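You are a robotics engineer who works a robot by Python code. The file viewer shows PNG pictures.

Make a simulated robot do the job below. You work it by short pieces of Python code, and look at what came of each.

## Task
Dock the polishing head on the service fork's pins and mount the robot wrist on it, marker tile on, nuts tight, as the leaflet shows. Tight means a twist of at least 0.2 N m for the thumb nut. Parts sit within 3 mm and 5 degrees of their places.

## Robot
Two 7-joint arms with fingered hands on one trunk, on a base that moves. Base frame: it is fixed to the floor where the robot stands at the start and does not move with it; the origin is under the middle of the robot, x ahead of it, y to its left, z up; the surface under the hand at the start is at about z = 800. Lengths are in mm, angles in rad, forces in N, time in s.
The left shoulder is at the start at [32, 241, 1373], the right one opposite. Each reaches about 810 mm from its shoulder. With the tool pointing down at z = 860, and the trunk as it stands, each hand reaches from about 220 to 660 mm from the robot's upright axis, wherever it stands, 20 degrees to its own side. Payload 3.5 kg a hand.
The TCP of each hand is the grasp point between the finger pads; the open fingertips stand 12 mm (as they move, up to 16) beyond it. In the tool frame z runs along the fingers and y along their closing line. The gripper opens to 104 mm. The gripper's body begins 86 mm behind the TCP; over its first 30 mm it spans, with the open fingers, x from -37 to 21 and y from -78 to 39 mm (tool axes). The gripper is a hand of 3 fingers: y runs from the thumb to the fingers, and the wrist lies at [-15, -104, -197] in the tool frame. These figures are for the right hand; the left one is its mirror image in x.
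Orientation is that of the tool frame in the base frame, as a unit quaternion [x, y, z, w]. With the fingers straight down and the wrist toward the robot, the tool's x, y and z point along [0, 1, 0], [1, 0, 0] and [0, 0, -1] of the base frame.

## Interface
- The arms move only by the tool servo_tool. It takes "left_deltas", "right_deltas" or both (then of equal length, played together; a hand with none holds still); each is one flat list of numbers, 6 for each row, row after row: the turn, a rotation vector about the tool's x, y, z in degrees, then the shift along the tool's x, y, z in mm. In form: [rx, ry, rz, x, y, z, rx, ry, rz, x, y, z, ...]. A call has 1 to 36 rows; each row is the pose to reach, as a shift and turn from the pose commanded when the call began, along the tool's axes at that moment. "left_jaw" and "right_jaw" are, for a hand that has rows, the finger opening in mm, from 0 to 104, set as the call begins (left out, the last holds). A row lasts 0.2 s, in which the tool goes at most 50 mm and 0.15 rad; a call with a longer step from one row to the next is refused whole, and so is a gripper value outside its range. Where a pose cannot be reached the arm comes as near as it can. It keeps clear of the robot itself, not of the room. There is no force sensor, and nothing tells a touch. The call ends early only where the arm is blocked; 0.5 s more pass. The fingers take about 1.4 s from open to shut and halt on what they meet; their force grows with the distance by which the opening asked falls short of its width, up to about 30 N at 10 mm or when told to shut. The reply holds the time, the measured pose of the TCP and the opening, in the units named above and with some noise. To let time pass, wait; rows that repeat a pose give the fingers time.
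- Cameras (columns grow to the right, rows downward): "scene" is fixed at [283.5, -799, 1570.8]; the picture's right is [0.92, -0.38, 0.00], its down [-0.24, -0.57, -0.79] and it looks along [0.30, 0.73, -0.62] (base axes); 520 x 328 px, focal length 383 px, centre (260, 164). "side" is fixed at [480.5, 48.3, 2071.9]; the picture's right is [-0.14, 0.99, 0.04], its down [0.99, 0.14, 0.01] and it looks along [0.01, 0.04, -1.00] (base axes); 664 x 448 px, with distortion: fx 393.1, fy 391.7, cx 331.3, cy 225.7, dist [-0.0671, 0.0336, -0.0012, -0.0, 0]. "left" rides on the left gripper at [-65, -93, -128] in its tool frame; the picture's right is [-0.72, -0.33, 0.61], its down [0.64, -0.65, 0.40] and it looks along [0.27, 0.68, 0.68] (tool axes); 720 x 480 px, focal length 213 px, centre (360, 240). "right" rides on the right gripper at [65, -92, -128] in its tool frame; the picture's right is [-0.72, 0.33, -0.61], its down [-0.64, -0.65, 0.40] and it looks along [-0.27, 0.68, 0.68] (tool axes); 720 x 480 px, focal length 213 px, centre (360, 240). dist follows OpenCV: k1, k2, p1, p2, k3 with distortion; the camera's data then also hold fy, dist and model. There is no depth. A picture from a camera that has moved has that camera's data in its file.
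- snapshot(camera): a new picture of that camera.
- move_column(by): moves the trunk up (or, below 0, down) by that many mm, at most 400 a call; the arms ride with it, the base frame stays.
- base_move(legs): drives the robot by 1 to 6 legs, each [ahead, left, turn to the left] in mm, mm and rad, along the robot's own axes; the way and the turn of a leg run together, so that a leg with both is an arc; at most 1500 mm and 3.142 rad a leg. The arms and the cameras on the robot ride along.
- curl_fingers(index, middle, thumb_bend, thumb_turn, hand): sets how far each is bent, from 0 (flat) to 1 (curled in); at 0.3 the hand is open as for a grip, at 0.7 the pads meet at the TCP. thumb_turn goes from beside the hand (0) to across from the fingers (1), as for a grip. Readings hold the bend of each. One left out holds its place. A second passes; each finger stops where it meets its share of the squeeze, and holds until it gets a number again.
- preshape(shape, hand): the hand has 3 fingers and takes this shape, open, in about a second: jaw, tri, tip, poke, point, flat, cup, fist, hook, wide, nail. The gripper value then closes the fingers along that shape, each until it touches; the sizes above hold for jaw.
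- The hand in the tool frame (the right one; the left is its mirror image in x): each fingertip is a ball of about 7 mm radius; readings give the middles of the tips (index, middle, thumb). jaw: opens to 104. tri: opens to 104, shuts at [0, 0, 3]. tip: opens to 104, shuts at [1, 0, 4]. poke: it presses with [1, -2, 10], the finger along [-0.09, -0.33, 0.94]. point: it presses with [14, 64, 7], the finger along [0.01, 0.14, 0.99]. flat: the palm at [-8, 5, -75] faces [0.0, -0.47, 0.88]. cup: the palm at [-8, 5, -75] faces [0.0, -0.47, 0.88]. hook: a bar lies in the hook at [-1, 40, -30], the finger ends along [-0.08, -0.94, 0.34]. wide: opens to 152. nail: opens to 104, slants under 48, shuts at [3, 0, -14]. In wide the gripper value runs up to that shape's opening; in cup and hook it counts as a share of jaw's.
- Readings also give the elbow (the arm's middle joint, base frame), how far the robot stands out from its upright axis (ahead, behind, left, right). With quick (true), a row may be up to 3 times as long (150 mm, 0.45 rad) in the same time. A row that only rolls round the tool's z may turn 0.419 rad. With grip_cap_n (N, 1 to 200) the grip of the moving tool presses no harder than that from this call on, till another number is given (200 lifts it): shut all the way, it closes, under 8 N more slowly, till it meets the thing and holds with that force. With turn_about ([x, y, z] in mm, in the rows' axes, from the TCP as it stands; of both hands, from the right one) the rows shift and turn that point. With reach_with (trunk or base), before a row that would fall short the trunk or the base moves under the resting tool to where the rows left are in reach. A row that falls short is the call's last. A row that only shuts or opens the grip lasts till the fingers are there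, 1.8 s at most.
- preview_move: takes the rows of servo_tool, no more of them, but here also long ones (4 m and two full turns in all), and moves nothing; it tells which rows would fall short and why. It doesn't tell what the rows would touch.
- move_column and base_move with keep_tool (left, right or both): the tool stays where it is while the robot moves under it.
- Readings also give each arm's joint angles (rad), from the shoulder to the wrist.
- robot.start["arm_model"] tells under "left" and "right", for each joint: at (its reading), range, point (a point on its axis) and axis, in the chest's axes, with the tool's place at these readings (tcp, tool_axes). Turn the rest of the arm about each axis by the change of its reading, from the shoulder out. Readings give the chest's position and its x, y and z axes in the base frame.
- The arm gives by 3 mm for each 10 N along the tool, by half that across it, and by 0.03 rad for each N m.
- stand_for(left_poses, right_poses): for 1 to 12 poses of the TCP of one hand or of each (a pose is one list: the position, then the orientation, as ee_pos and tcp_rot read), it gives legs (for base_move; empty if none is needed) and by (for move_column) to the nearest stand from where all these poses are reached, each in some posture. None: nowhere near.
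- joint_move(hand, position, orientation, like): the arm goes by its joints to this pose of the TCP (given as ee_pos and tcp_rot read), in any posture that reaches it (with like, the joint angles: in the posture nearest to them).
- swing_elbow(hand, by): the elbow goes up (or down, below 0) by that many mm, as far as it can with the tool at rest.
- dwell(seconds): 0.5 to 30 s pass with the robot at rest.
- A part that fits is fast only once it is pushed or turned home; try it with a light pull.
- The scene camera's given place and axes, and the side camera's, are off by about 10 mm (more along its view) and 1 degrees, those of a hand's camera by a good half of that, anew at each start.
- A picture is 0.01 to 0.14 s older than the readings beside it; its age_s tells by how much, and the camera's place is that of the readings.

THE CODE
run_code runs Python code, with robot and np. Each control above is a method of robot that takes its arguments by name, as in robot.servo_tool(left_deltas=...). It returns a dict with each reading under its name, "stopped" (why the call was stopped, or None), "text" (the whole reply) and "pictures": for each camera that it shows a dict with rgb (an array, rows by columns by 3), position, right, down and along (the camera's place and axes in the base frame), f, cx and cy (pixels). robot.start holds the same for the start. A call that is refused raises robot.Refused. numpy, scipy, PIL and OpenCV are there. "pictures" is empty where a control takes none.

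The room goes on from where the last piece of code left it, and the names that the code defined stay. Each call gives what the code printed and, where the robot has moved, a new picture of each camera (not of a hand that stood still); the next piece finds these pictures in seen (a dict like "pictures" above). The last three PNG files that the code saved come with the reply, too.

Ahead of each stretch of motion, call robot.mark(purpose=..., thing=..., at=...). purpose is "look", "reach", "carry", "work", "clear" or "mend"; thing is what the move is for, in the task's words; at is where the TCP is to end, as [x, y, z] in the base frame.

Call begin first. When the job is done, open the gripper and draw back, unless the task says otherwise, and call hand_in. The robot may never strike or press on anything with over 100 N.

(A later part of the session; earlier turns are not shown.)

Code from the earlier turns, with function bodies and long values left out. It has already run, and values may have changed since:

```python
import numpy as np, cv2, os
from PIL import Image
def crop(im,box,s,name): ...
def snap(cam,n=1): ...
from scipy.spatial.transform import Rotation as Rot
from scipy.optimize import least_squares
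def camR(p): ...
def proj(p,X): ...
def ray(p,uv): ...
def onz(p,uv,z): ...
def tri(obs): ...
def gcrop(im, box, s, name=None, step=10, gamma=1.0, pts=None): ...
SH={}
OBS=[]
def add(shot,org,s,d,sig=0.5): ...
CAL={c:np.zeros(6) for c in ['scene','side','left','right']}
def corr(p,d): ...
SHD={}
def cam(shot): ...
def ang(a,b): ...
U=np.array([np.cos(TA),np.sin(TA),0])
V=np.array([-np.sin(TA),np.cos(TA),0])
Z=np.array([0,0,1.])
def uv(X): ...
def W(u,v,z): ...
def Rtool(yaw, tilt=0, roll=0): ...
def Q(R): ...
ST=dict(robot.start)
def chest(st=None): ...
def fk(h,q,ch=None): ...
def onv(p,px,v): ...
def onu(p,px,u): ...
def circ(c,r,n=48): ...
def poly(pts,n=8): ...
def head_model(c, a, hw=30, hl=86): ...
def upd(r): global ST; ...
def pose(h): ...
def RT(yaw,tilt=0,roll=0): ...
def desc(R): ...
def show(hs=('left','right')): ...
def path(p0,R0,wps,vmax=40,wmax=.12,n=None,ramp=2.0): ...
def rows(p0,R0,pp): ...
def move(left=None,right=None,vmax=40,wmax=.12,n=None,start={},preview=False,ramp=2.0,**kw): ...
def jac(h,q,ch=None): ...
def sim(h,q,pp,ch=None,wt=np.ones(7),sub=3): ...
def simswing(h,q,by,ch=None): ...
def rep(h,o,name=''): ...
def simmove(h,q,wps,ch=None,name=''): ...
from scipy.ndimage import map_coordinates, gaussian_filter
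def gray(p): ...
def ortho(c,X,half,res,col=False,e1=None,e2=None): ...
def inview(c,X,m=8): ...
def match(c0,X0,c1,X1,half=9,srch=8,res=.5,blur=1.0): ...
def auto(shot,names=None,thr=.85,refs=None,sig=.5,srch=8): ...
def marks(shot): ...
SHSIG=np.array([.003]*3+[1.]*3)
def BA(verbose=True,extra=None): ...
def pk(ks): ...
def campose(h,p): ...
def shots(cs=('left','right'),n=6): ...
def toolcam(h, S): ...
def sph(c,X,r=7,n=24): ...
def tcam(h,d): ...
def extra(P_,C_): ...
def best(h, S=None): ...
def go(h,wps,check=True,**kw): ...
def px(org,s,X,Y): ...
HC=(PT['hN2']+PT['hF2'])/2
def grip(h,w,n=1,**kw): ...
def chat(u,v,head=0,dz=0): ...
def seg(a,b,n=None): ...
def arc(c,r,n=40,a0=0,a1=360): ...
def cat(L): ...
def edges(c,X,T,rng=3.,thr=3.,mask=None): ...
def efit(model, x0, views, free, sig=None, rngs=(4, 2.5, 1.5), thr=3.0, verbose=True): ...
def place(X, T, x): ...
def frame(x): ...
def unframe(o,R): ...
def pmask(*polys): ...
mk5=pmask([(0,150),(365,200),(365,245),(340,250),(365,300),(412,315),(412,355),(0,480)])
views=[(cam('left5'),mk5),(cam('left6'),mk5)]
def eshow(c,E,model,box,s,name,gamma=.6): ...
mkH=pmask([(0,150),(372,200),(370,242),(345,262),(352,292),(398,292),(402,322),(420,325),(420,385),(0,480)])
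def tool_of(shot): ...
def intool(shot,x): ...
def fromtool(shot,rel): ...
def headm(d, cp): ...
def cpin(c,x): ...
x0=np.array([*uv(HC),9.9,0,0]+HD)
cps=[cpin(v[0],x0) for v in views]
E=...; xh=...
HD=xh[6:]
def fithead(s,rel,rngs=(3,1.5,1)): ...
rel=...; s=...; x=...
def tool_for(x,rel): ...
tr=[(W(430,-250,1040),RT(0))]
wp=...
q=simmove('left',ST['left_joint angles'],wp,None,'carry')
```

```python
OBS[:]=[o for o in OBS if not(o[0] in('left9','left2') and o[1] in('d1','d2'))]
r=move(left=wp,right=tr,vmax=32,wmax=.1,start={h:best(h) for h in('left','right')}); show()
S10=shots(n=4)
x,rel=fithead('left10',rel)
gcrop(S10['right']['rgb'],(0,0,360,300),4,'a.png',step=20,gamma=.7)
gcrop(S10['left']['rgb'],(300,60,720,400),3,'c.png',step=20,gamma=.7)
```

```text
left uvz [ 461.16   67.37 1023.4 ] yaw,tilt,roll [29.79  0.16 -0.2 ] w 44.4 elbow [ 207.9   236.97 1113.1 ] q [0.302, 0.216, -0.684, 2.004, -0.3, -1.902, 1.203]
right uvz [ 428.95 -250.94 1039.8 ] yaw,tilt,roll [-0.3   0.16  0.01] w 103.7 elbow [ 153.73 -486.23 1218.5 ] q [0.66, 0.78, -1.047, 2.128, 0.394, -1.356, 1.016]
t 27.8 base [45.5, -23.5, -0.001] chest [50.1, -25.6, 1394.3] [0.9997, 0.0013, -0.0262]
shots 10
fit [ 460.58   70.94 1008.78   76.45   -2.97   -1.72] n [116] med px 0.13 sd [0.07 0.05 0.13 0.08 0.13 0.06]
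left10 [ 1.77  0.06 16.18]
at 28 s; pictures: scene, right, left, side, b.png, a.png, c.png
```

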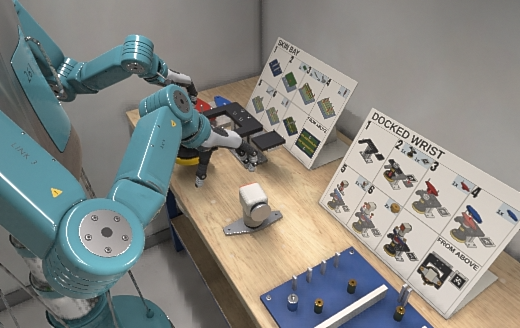

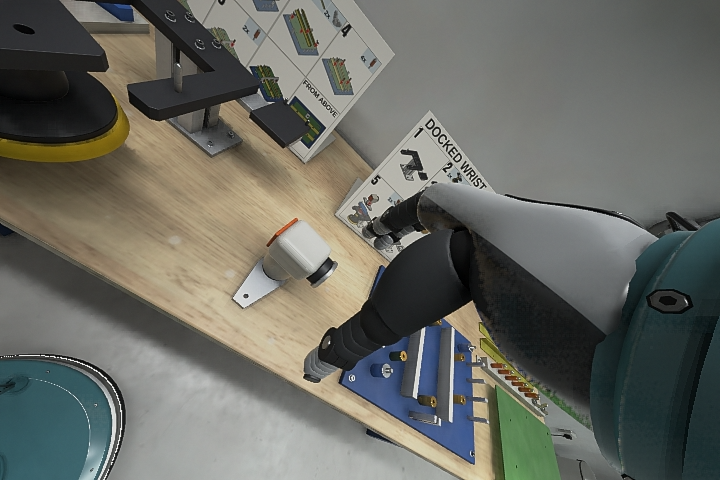

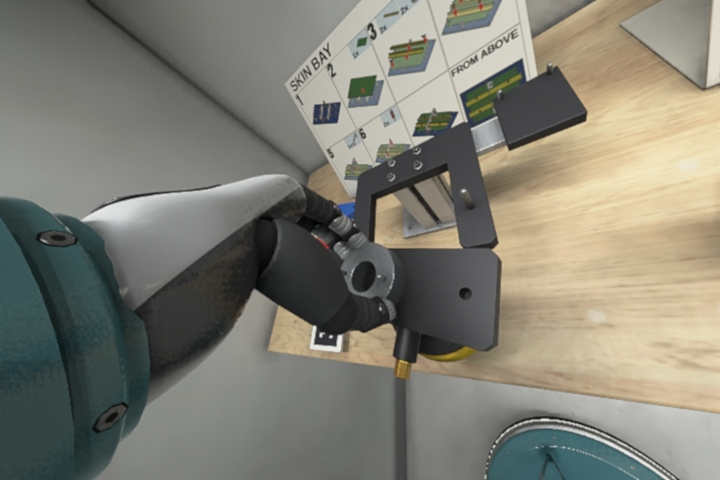

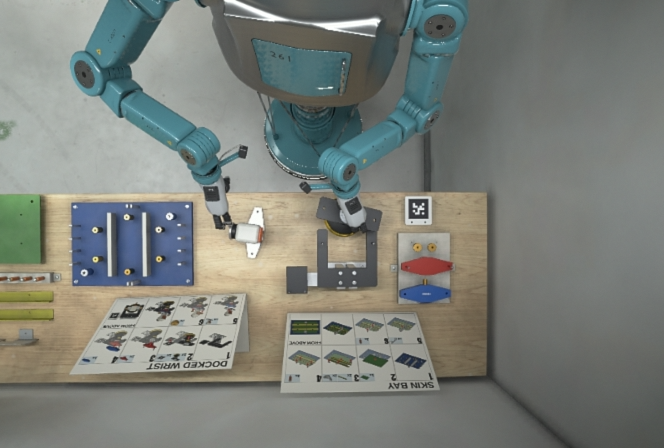

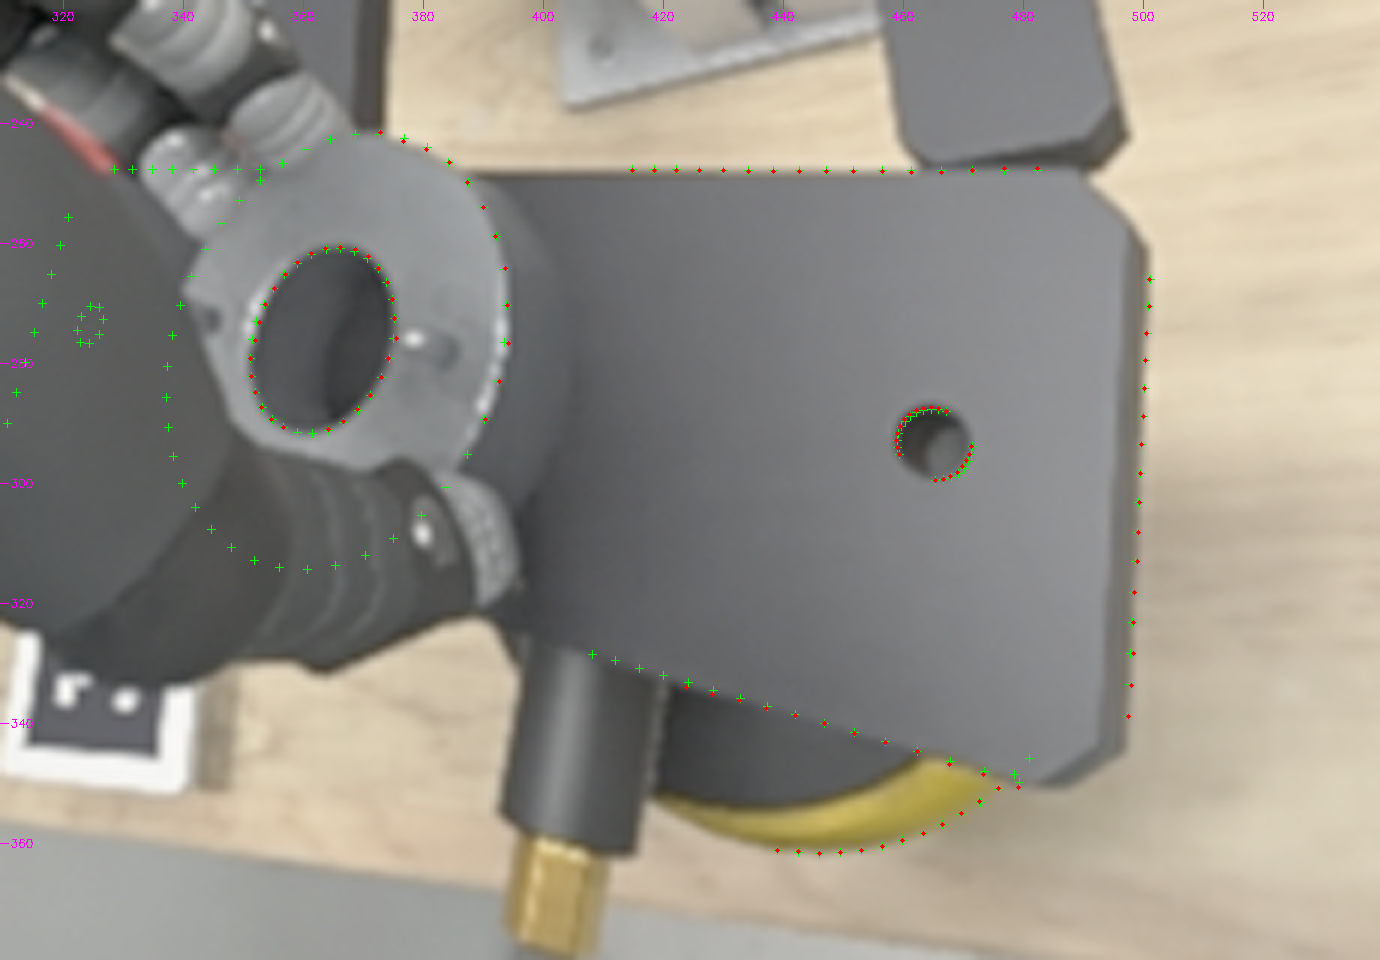

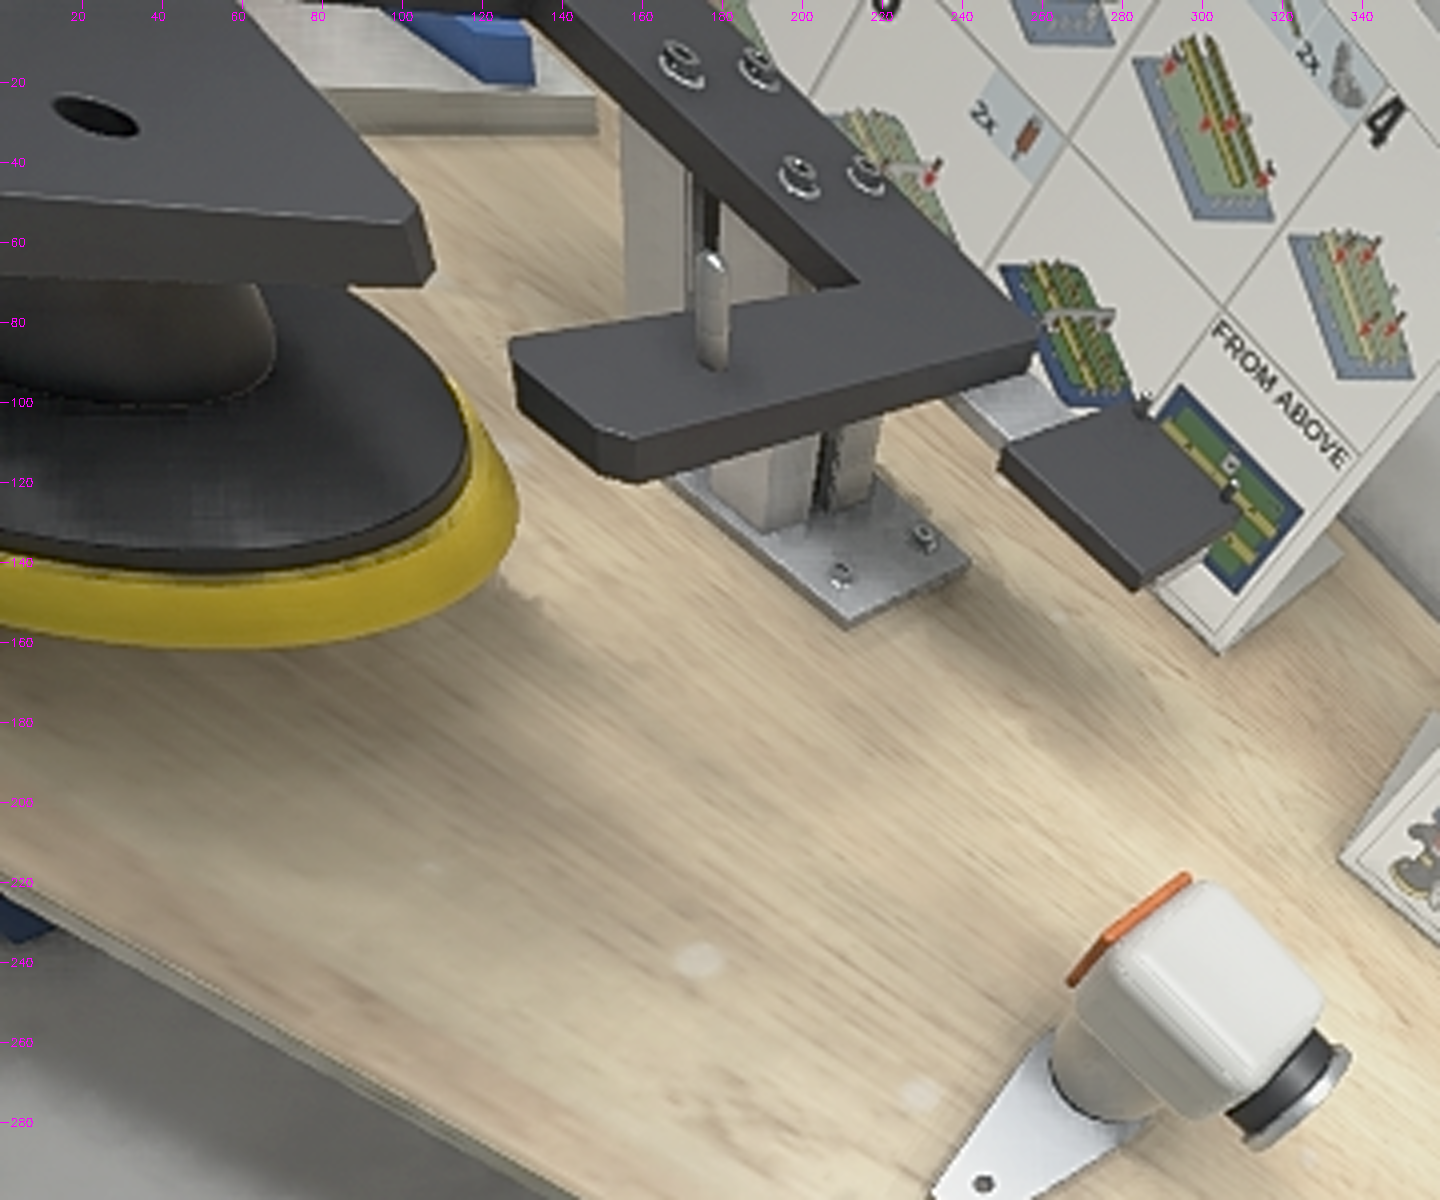

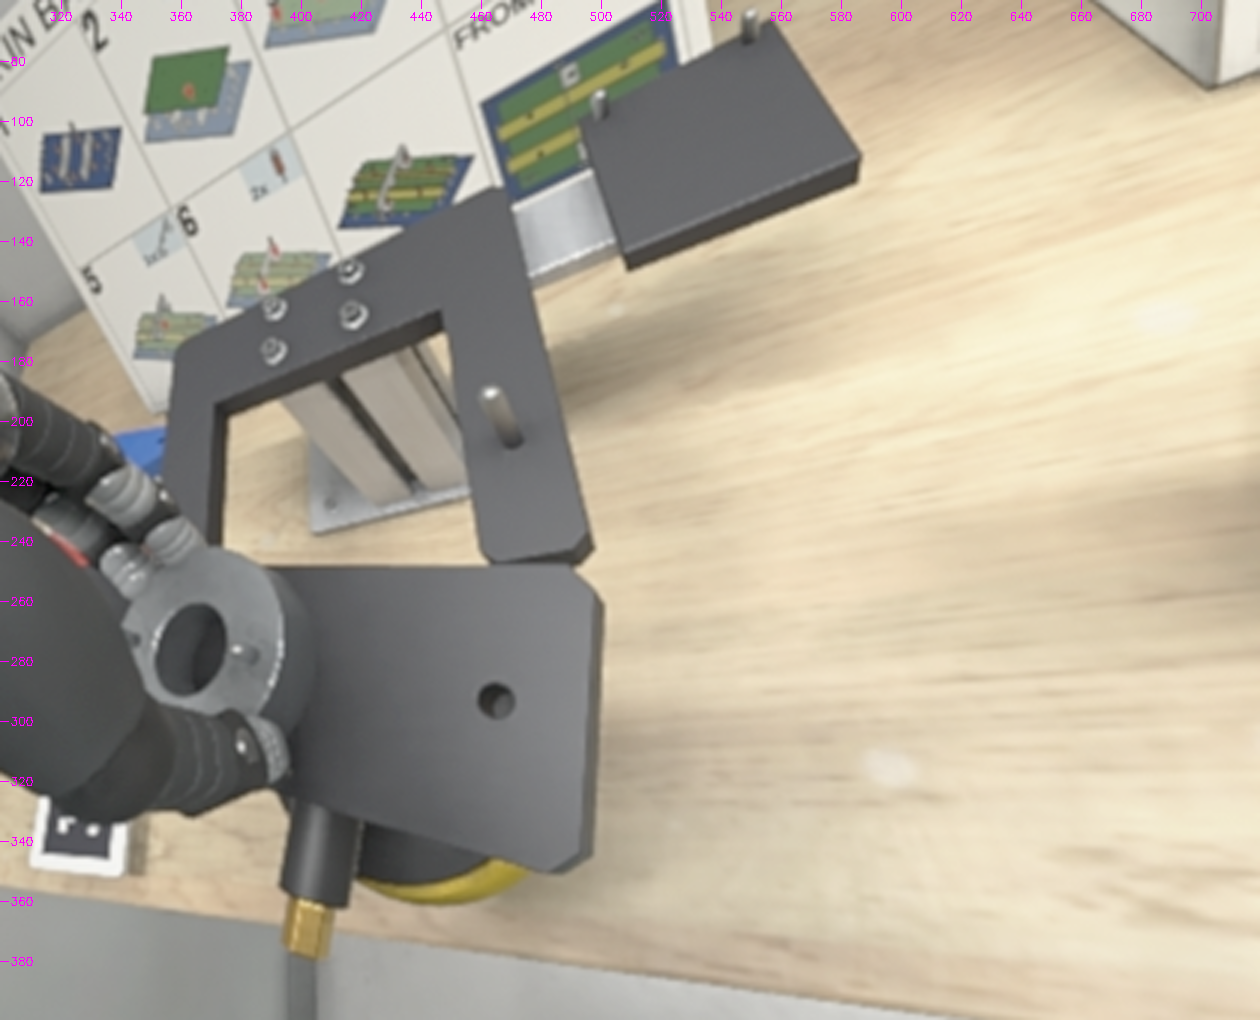

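```python
add('left10',(300,60),3,dict(icR=(443,311),icL=(216,404),pbR=(511,440),shNL=(627,257),shNR=(861,153),sNL=(273,349),sFL=(274,305),sNR=(353,314),sFR=(350,270),spL=(600,93),spR=(750,12)),.6)
add('right10',(0,0),4,dict(icR=(859,283),pbR=(712,362),shNL=(1003,449),shNR=(1140,574),sNL=(680,60),sFL=(759,64),sNR=(799,173),sFR=(866,171)),.7)
auto('left10',['d3','d4','d5','wN','wF']); auto('right10',['d3','d4','d5','wN','wF'])
SD=BA(extra=extra); pk('pbL pbR icL icR ptL ptR shNL shNR shFL shFR spL spR')
def cyl(c0,r,z0,z1,cp,n=6):
    d=np.array([c0[0]-cp[0],c0[1]-cp[1],0]); D=np.linalg.norm(d); d/=D; s=np.array([-d[1],d[0],0]); k=r/D; m=np.sqrt(max(1-k*k,0))
    return cat([seg(np.array([*c0,z0])+r*(sg*m*s-k*d),np.array([*c0,z1])+r*(sg*m*s-k*d),n) for sg in(1,-1)])
def face(a,b,nrm,t,cp,n=12,both=False):
    # top edge a-b (z as given) of a plate t thick; silhouette edge as seen from cp
    a=np.array(a,float);b=np.array(b,float); out=(cp-a)@np.array([*nrm,0])>0
    L=[seg(a-Z*t*out,b-Z*t*out,n)]
    if both and out: L.append(seg(a,b,n))
    return cat(L)
def forkm(d,cp):
    wi,wo,ub,uf,ut,t,pr,pe,s0,s1,sv0,sv1,sz,st=d
    return cat([face([ut+8,-wi,0],[ub-3,-wi,0],(0,1),t,cp,20),face([ut+8,wi,0],[ub-3,wi,0],(0,-1),t,cp,20),
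      face([ut+8,-wo,0],[ub-3,-wo,0],(0,-1),t,cp,20),face([ut+8,wo,0],[uf-8,wo,0],(0,1),t,cp,20),
      face([ub,-wi+3,0],[ub,wi-3,0],(-1,0),t,cp,20),face([uf,-wo+8,0],[uf,wo-8,0],(1,0),t,cp,24),
      face([ut,-wo+7,0],[ut,-wi-7,0],(-1,0),t,cp,6),face([ut,wo-7,0],[ut,wi+7,0],(-1,0),t,cp,6),
      cyl((0,-pe),pr,5,21,cp,8),cyl((0,pe),pr,5,21,cp,8),
      face([s0,sv0+2,sz],[s0,sv1-2,sz],(-1,0),st,cp,14),face([s0+2,sv0,sz],[s1-2,sv0,sz],(0,-1),st,cp,14),face([s1,sv0+12,sz],[s1,sv1-12,sz],(1,0),st,cp,8)])
FD=np.array([54.6,87,71.5,126,-42.5,12,3.2,71.4,67,144,-175,-116,-5.5,7.])
xf=np.array([542.6,71,953,0,0,0.])
mkL=pmask([(0,150),(310,165),(372,225),(372,240),(400,240),(505,245),(505,385),(0,480)])
mkR=pmask([(300,380),(360,225),(430,175),(720,175),(720,480),(420,400)])
mk0=lambda q: np.ones(len(q),bool)
vs=[(cam(s),mkR) for s in('right0','right1','right2','right3','right4','right9','right10')]+[(cam(s),mk0) for s in('left0','left1','left2')]+[(cam('left9'),mkL),(cam('left10'),mkL)]
x0=np.concatenate([xf,FD]); cps=[cpin(v[0],xf) for v in vs]
xx,E=efit(lambda x,i:place(*forkm(x[6:],cps[i]),x),x0,vs,[0,1,2,3]+list(range(6,20)),sig=[2,2,2,1]+[3]*14,rngs=(2,1.5,1.2))
eshow(vs[-1][0],E[-1],place(*forkm(xx[6:],cps[-1]),xx),(340,55,600,260),6,'a.png')
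eshow(vs[6][0],E[6],place(*forkm(xx[6:],cps[6]),xx),(100,0,320,160),7,'b.png')
```

```text
left10 {'d3': ([0.3, -2.5], 0.98), 'd4': ([2.2, -2.0], 0.95)}
right10 {'d3': ([-1.1, -1.4], 0.99), 'd5': ([-1.4, 0.4], 0.99), 'wN': ([-0.9, -0.2], 0.98)}
cost 94.26191822540403 n 325
scene [-0.64  0.28  0.4 ] [ 0.3  -1.16  2.94] sd [0.15 0.15 0.16] [3.04 3.09 3.49]
side [ 0.28 -0.34  0.36] [ 4.31  4.7  -0.9 ] sd [0.14 0.14 0.09] [2.85 2.99 1.72]
left [-0.74  0.11 -0.12] [-3.61  3.57  1.8 ] sd [0.12 0.11 0.1 ] [0.54 0.58 1.3 ]
right [ 0.03  0.16 -0.12] [2.36 0.23 0.81] sd [0.12 0.12 0.09] [0.58 0.61 1.34]
   left5 [-0.09 -0.11  0.02] [-0.91  0.5  -0.46]
   left6 [-0.05  0.02 -0.01] [ 0.    0.1  -0.06]
   left9 [ 0.02  0.16 -0.06] [ 0.46 -0.2  -0.35]
   right9 [ 0.04  0.01 -0.07] [ 0.47  0.25 -0.22]
   left10 [-0.07  0.03  0.04] [-0.11  0.47  0.72]
   right10 [ 0.01  0.04 -0.03] [-0.04 -0.84  0.25]
 big scene0 rbL [0.54 1.36]
pbL [543.8  141.86 951.25] [1.03 0.55 1.19]
pbR [544.52  -0.89 951.14] [1.05 0.56 1.19]
icL [615.34 125.23 950.98] [1.07 0.57 1.19]
icR [615.26  15.45 950.81] [1.07 0.56 1.18]
ptL [543.68 141.83 981.36] [1.01 0.53 1.2 ]
ptR [543.8   -1.05 981.38] [1.1  0.63 1.21]
shNL [610.14 -44.92 945.84] [1.08 0.57 1.21]
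shNR [ 610.7  -103.52  946.29] [1.1  0.59 1.21]
shFL [687.81 -45.05 946.17] [1.23 0.8  1.25]
shFR [ 688.31 -103.74  946.11] [1.29 0.88 1.25]
spL [681.24 -51.78 957.77] [1.16 0.66 1.28]
spR [681.28 -95.72 957.82] [1.19 0.69 1.28]
fit [ 543.87   70.37  950.62    0.06    0.      0.     55.59   86.33   72.2   126.7   -41.9    14.37    3.18   71.42   66.75  144.84 -174.27 -116.
   -3.92   10.97] n [202, 187, 194, 189, 137, 198, 131, 193, 192, 157, 202, 152] med px 0.19 sd [0.03 0.02 0.06 0.02 0.04 0.04 0.07 0.07 0.05 0.12 0.02 0.05 0.1  0.13 0.07 3.   0.12 0.19]
at 28 s; pictures: a.png, b.png
```

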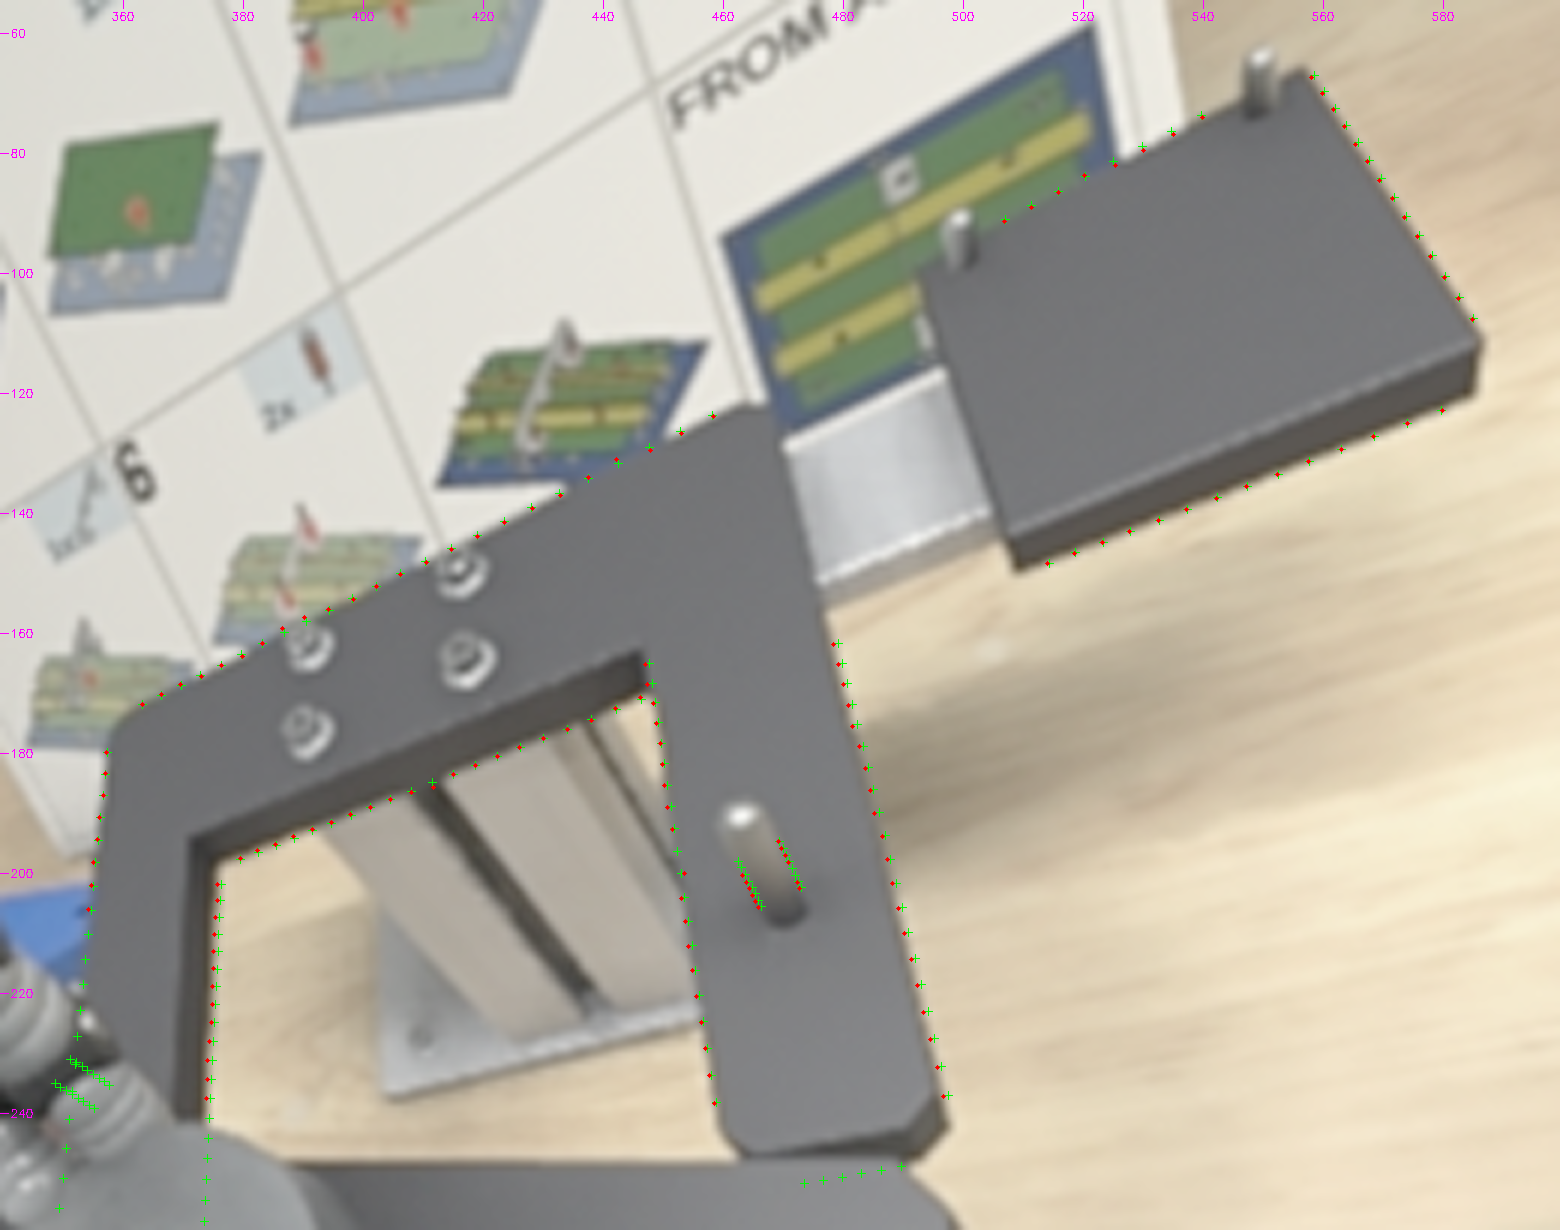

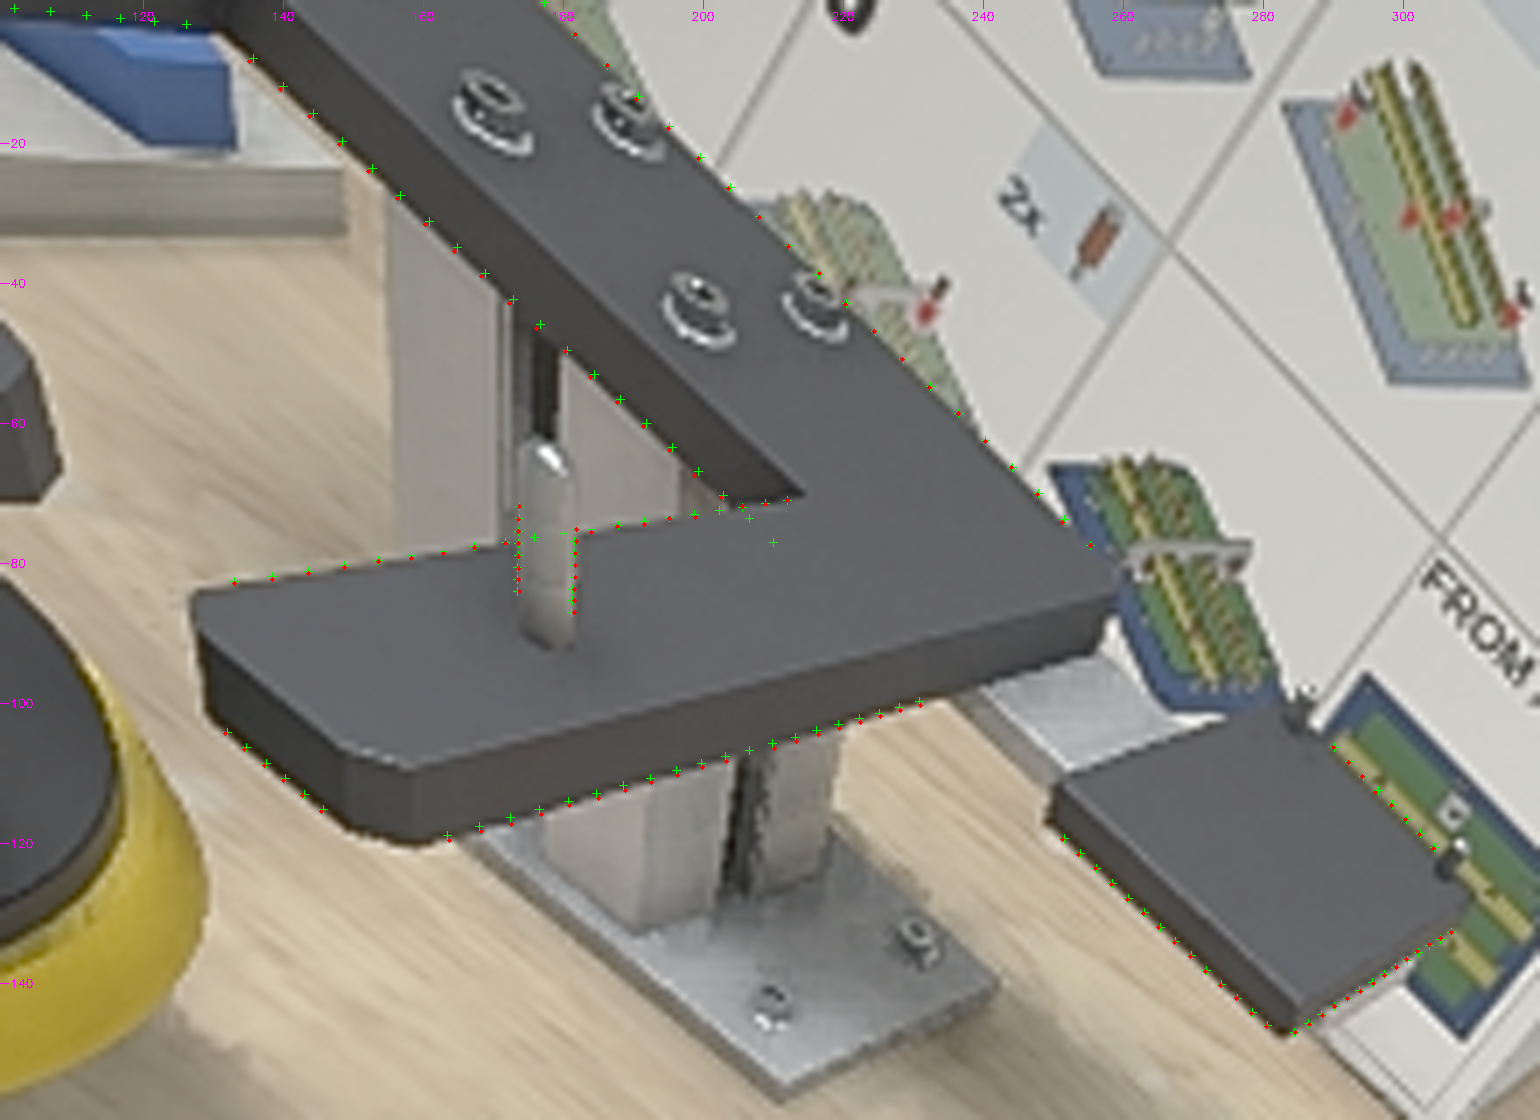

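```python
FD=xx[6:]; XF=xx[:6].copy()
def locate(s,mk,model=None,x0=None,show_=None):
    # correct this shot's camera pose so that the fixed model fits
    c,p=SH[s]; x0=XF if x0 is None else x0
    cp=cpin(cam(s),x0); X,T=place(*(model(cp) if model else forkm(FD,cp)),x0); d=SHD.get(s,np.zeros(6)).copy()
    for rng in(3.5,2,1.2):
        cc=corr(p,CAL[c]+d); e,n,ok=edges(cc,X,T,rng,3.,mk)
        f=lambda d:np.concatenate([((proj(corr(p,CAL[c]+d),X)-e)*n).sum(1)[ok]/.5,np.repeat(d/SHSIG,4)/2])
        sl=least_squares(f,d,loss='soft_l1',x_scale=SHSIG); d=sl.x
    SHD[s]=d; print('locate',s,np.degrees(d[:3]),d[3:],'n',ok.sum(),'med',np.median(np.abs(sl.fun))*.5)
    if show_: eshow(cam(s),(e,n,ok),(X,T),*show_)
locate('left10',mkL)
x,rel=fithead('left10',rel)
s0=tool_of('left10'); print(uv(s0[0]),desc(s0[1]),uv(best('left')[0]))
wp=[tool_for([505,70.4,1004,86,-1,-.5],rel),tool_for([543.9,70.4,1001,90.06,0,0],rel)]
r=move(left=wp,vmax=18,wmax=.06,start={'left':s0}); show(['left'])
S11=shots(n=4)
mkL2=pmask([(0,150),(310,165),(372,225),(372,240),(400,240),(505,245),(505,385),(0,480)])
locate('left11',mkL2,show_=((340,55,720,400),4,'c.png'))
x,rel=fithead('left11',rel)
gcrop(S11['right']['rgb'],(40,0,300,200),6,'a.png',step=20,gamma=.7)
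```

```text
locate left10 [ 0.05  0.03 -0.11] [0.66 1.09 1.07] n 153 med 0.15193386993305413
fit [ 461.31   72.27 1005.62   76.68   -2.98   -1.77] n [115] med px 0.15 sd [0.07 0.05 0.14 0.08 0.13 0.06]
left10 [ 2.29  1.48 17.72]
[ 461.14   69.61 1023.35] [29.79  0.02 -0.22] [ 461.43   68.27 1023.83]
left uvz [ 546.55   64.87 1017.4 ] yaw,tilt,roll [43.21  0.16  3.22] w 44.4 elbow [ 269.59  180.84 1147.4 ] q [0.552, 0.059, -0.607, 1.532, -0.326, -1.88, 1.292]
t 29.8 base [45.5, -23.5, -0.001] chest [50.3, -24.0, 1394.1] [0.9996, 0.0013, -0.0267]
shots 11
locate left11 [ 0.1  -0.03 -0.21] [ 0.06 -0.09  0.29] n 106 med 0.11896204076088152
fit [ 545.14   69.57 1001.24   92.05   -2.2    -2.21] n [102] med px 0.16 sd [0.07 0.06 0.14 0.08 0.17 0.08]
left11 [ 1.01  1.09 17.86]
at 30 s; pictures: scene, left, side, c.png, b.png, a.png
```

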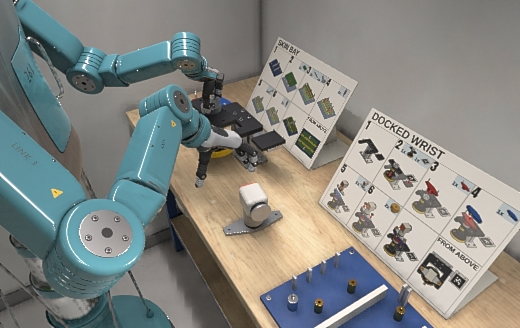

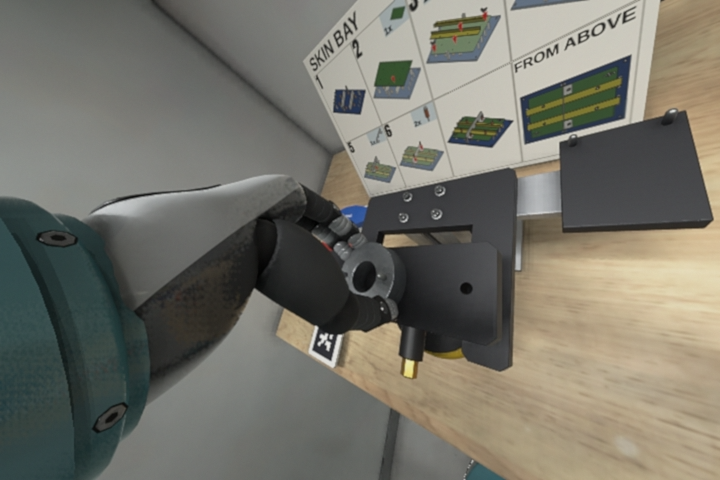

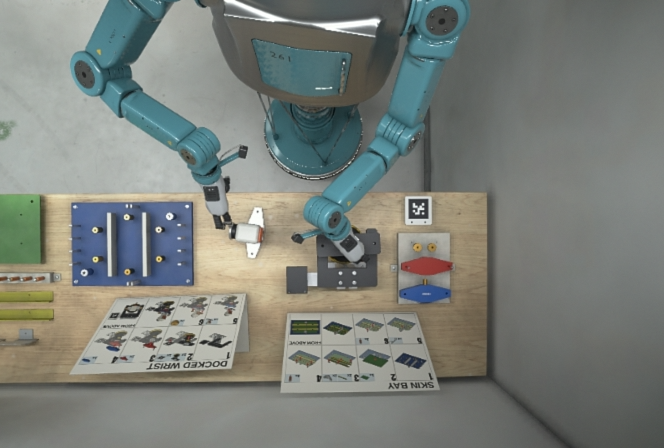

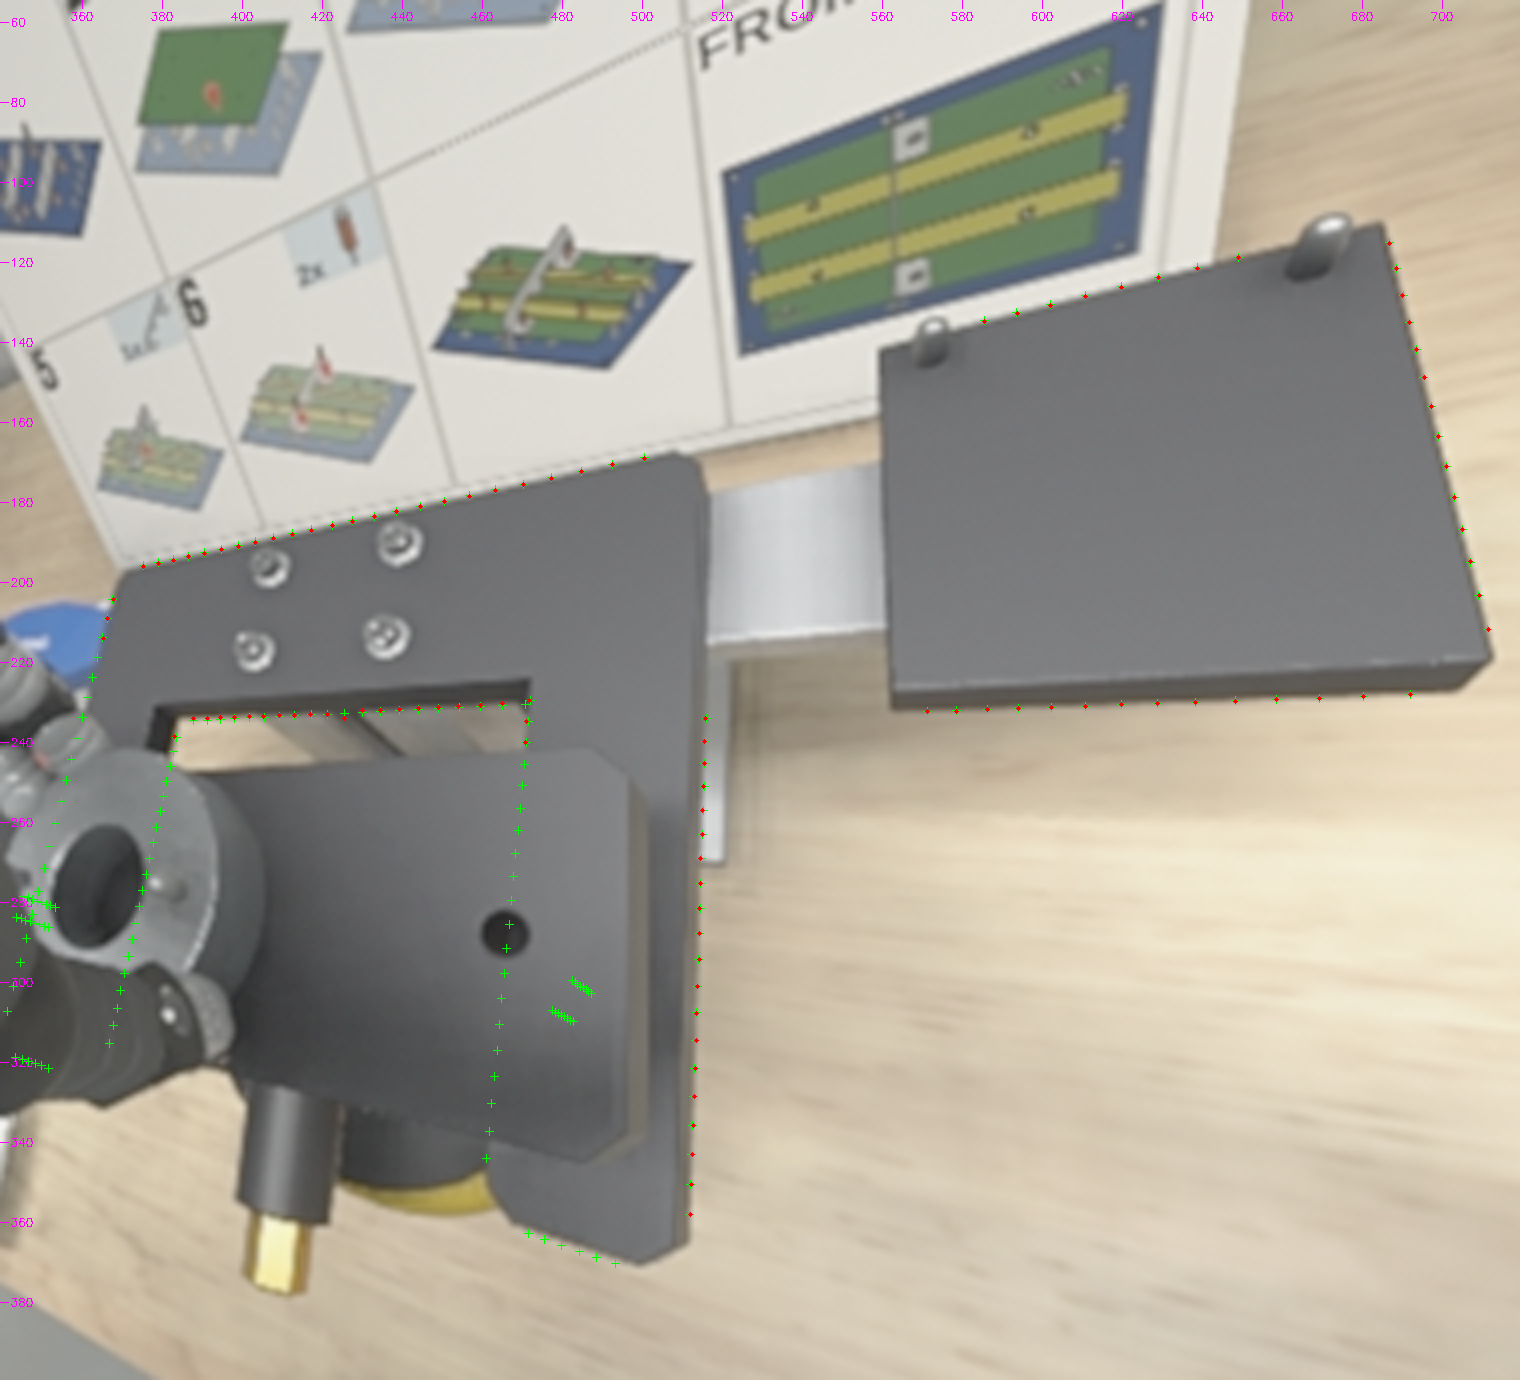

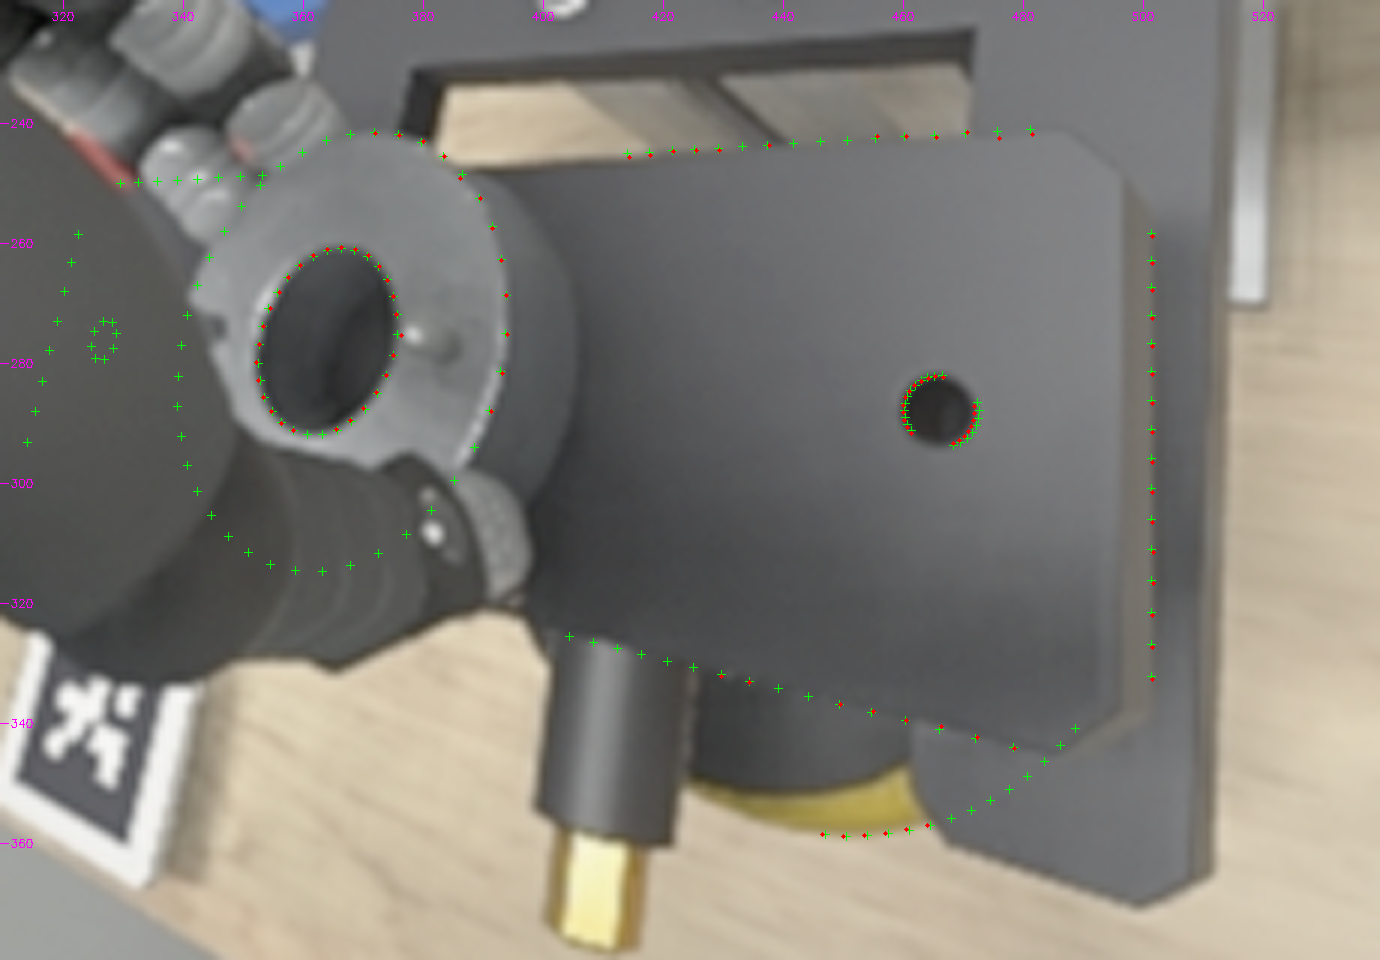

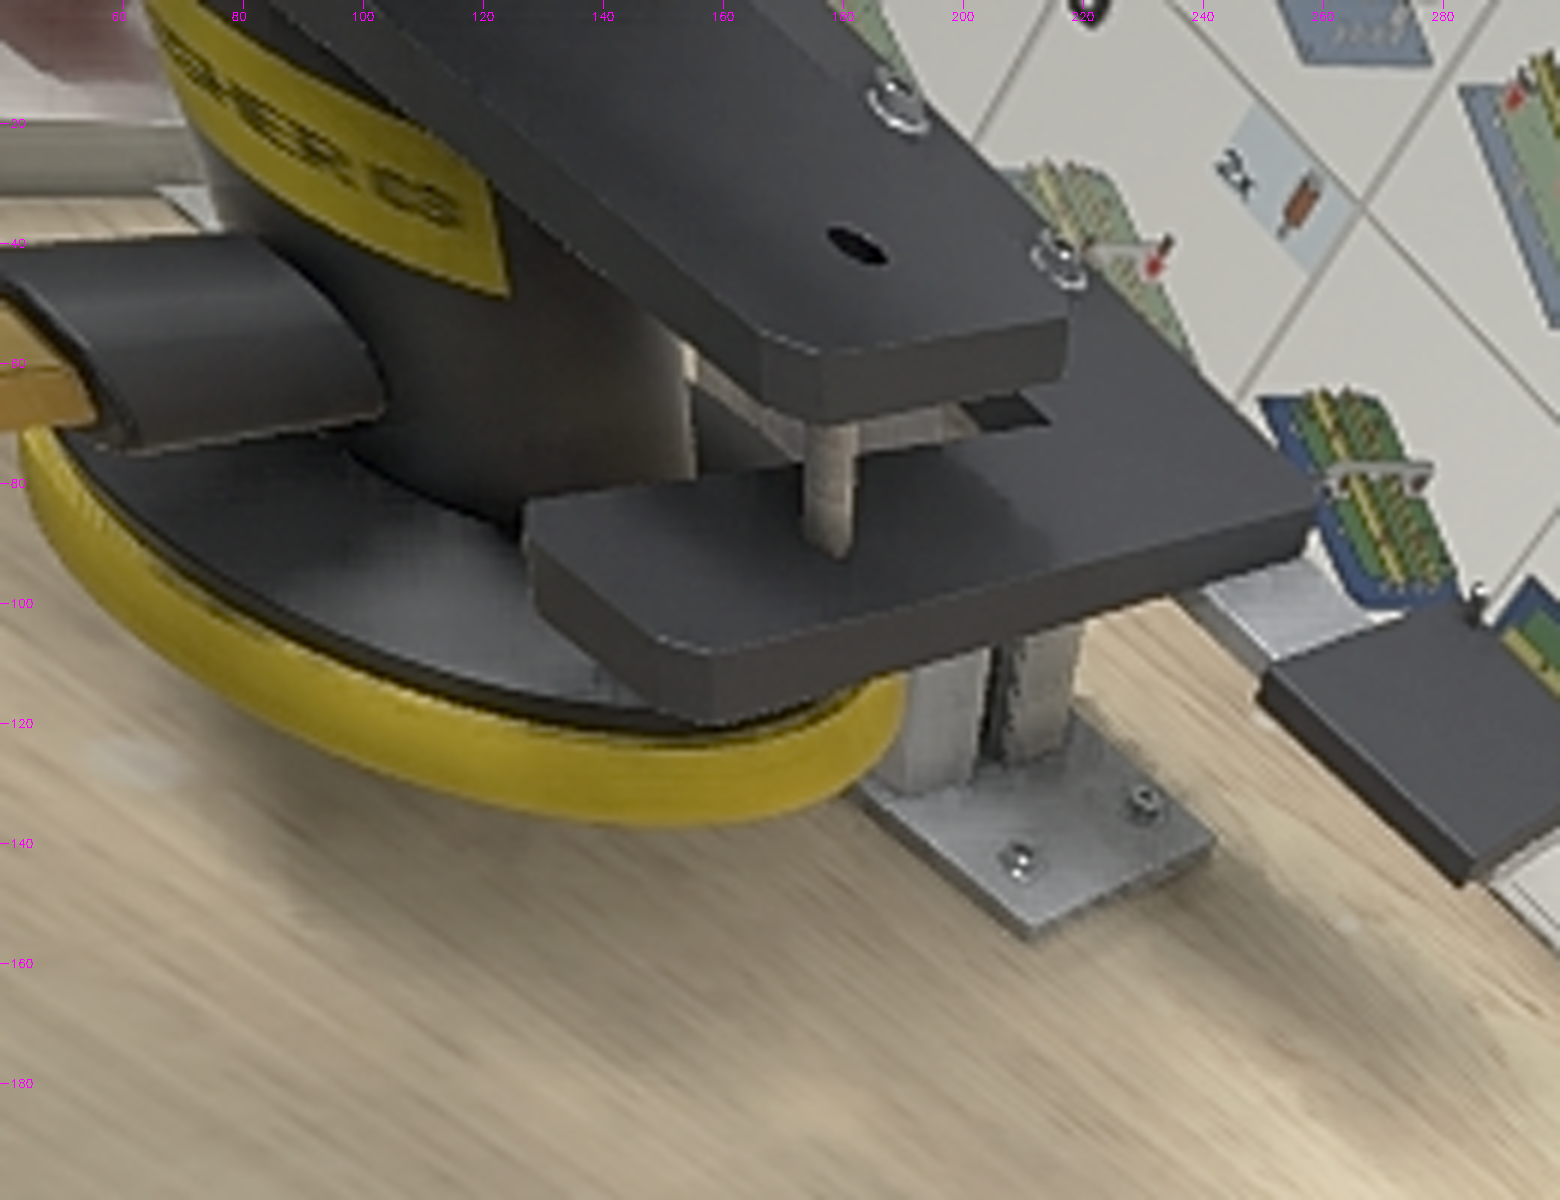

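```python
mkR2=pmask([(300,380),(360,225),(430,175),(720,175),(720,480),(420,400)],[(0,0),(190,0),(222,48),(222,70),(128,80),(0,80)])
locate('right11',mkR2)
X,e=tri([(cam('right11'),px((40,0),6,857,246)),(cam('left11'),px((310,220),6,940,411))]); print(uv(X),e)
o,A=frame(x); print('fit holes',uv(o-A[:,0]*71.3),uv(o+A[:,0]*71.3))
M=np.concatenate([place(*headm(HD,np.array([0,0,500.])),x)[0],place(*seg([-87.3,-22,-12],[-87.3,22,-12]),x)[0]])
gcrop(S11['right']['rgb'],(100,0,260,130),9,'a.png',step=20,gamma=.7,pts=proj(cam('right11'),M))
```

```text
locate right11 [-0.01  0.09  0.03] [-0.57 -1.32 -0.2 ] n 94 med 0.13012668426166557
[ 547.51   -1.27 1003.72] [array([0.3, 0.2]), array([-0.4,  0.2])]
fit holes [ 547.63   -1.63 1004.07] [542.64 140.77 998.4 ]
at 30 s; pictures: a.png
```

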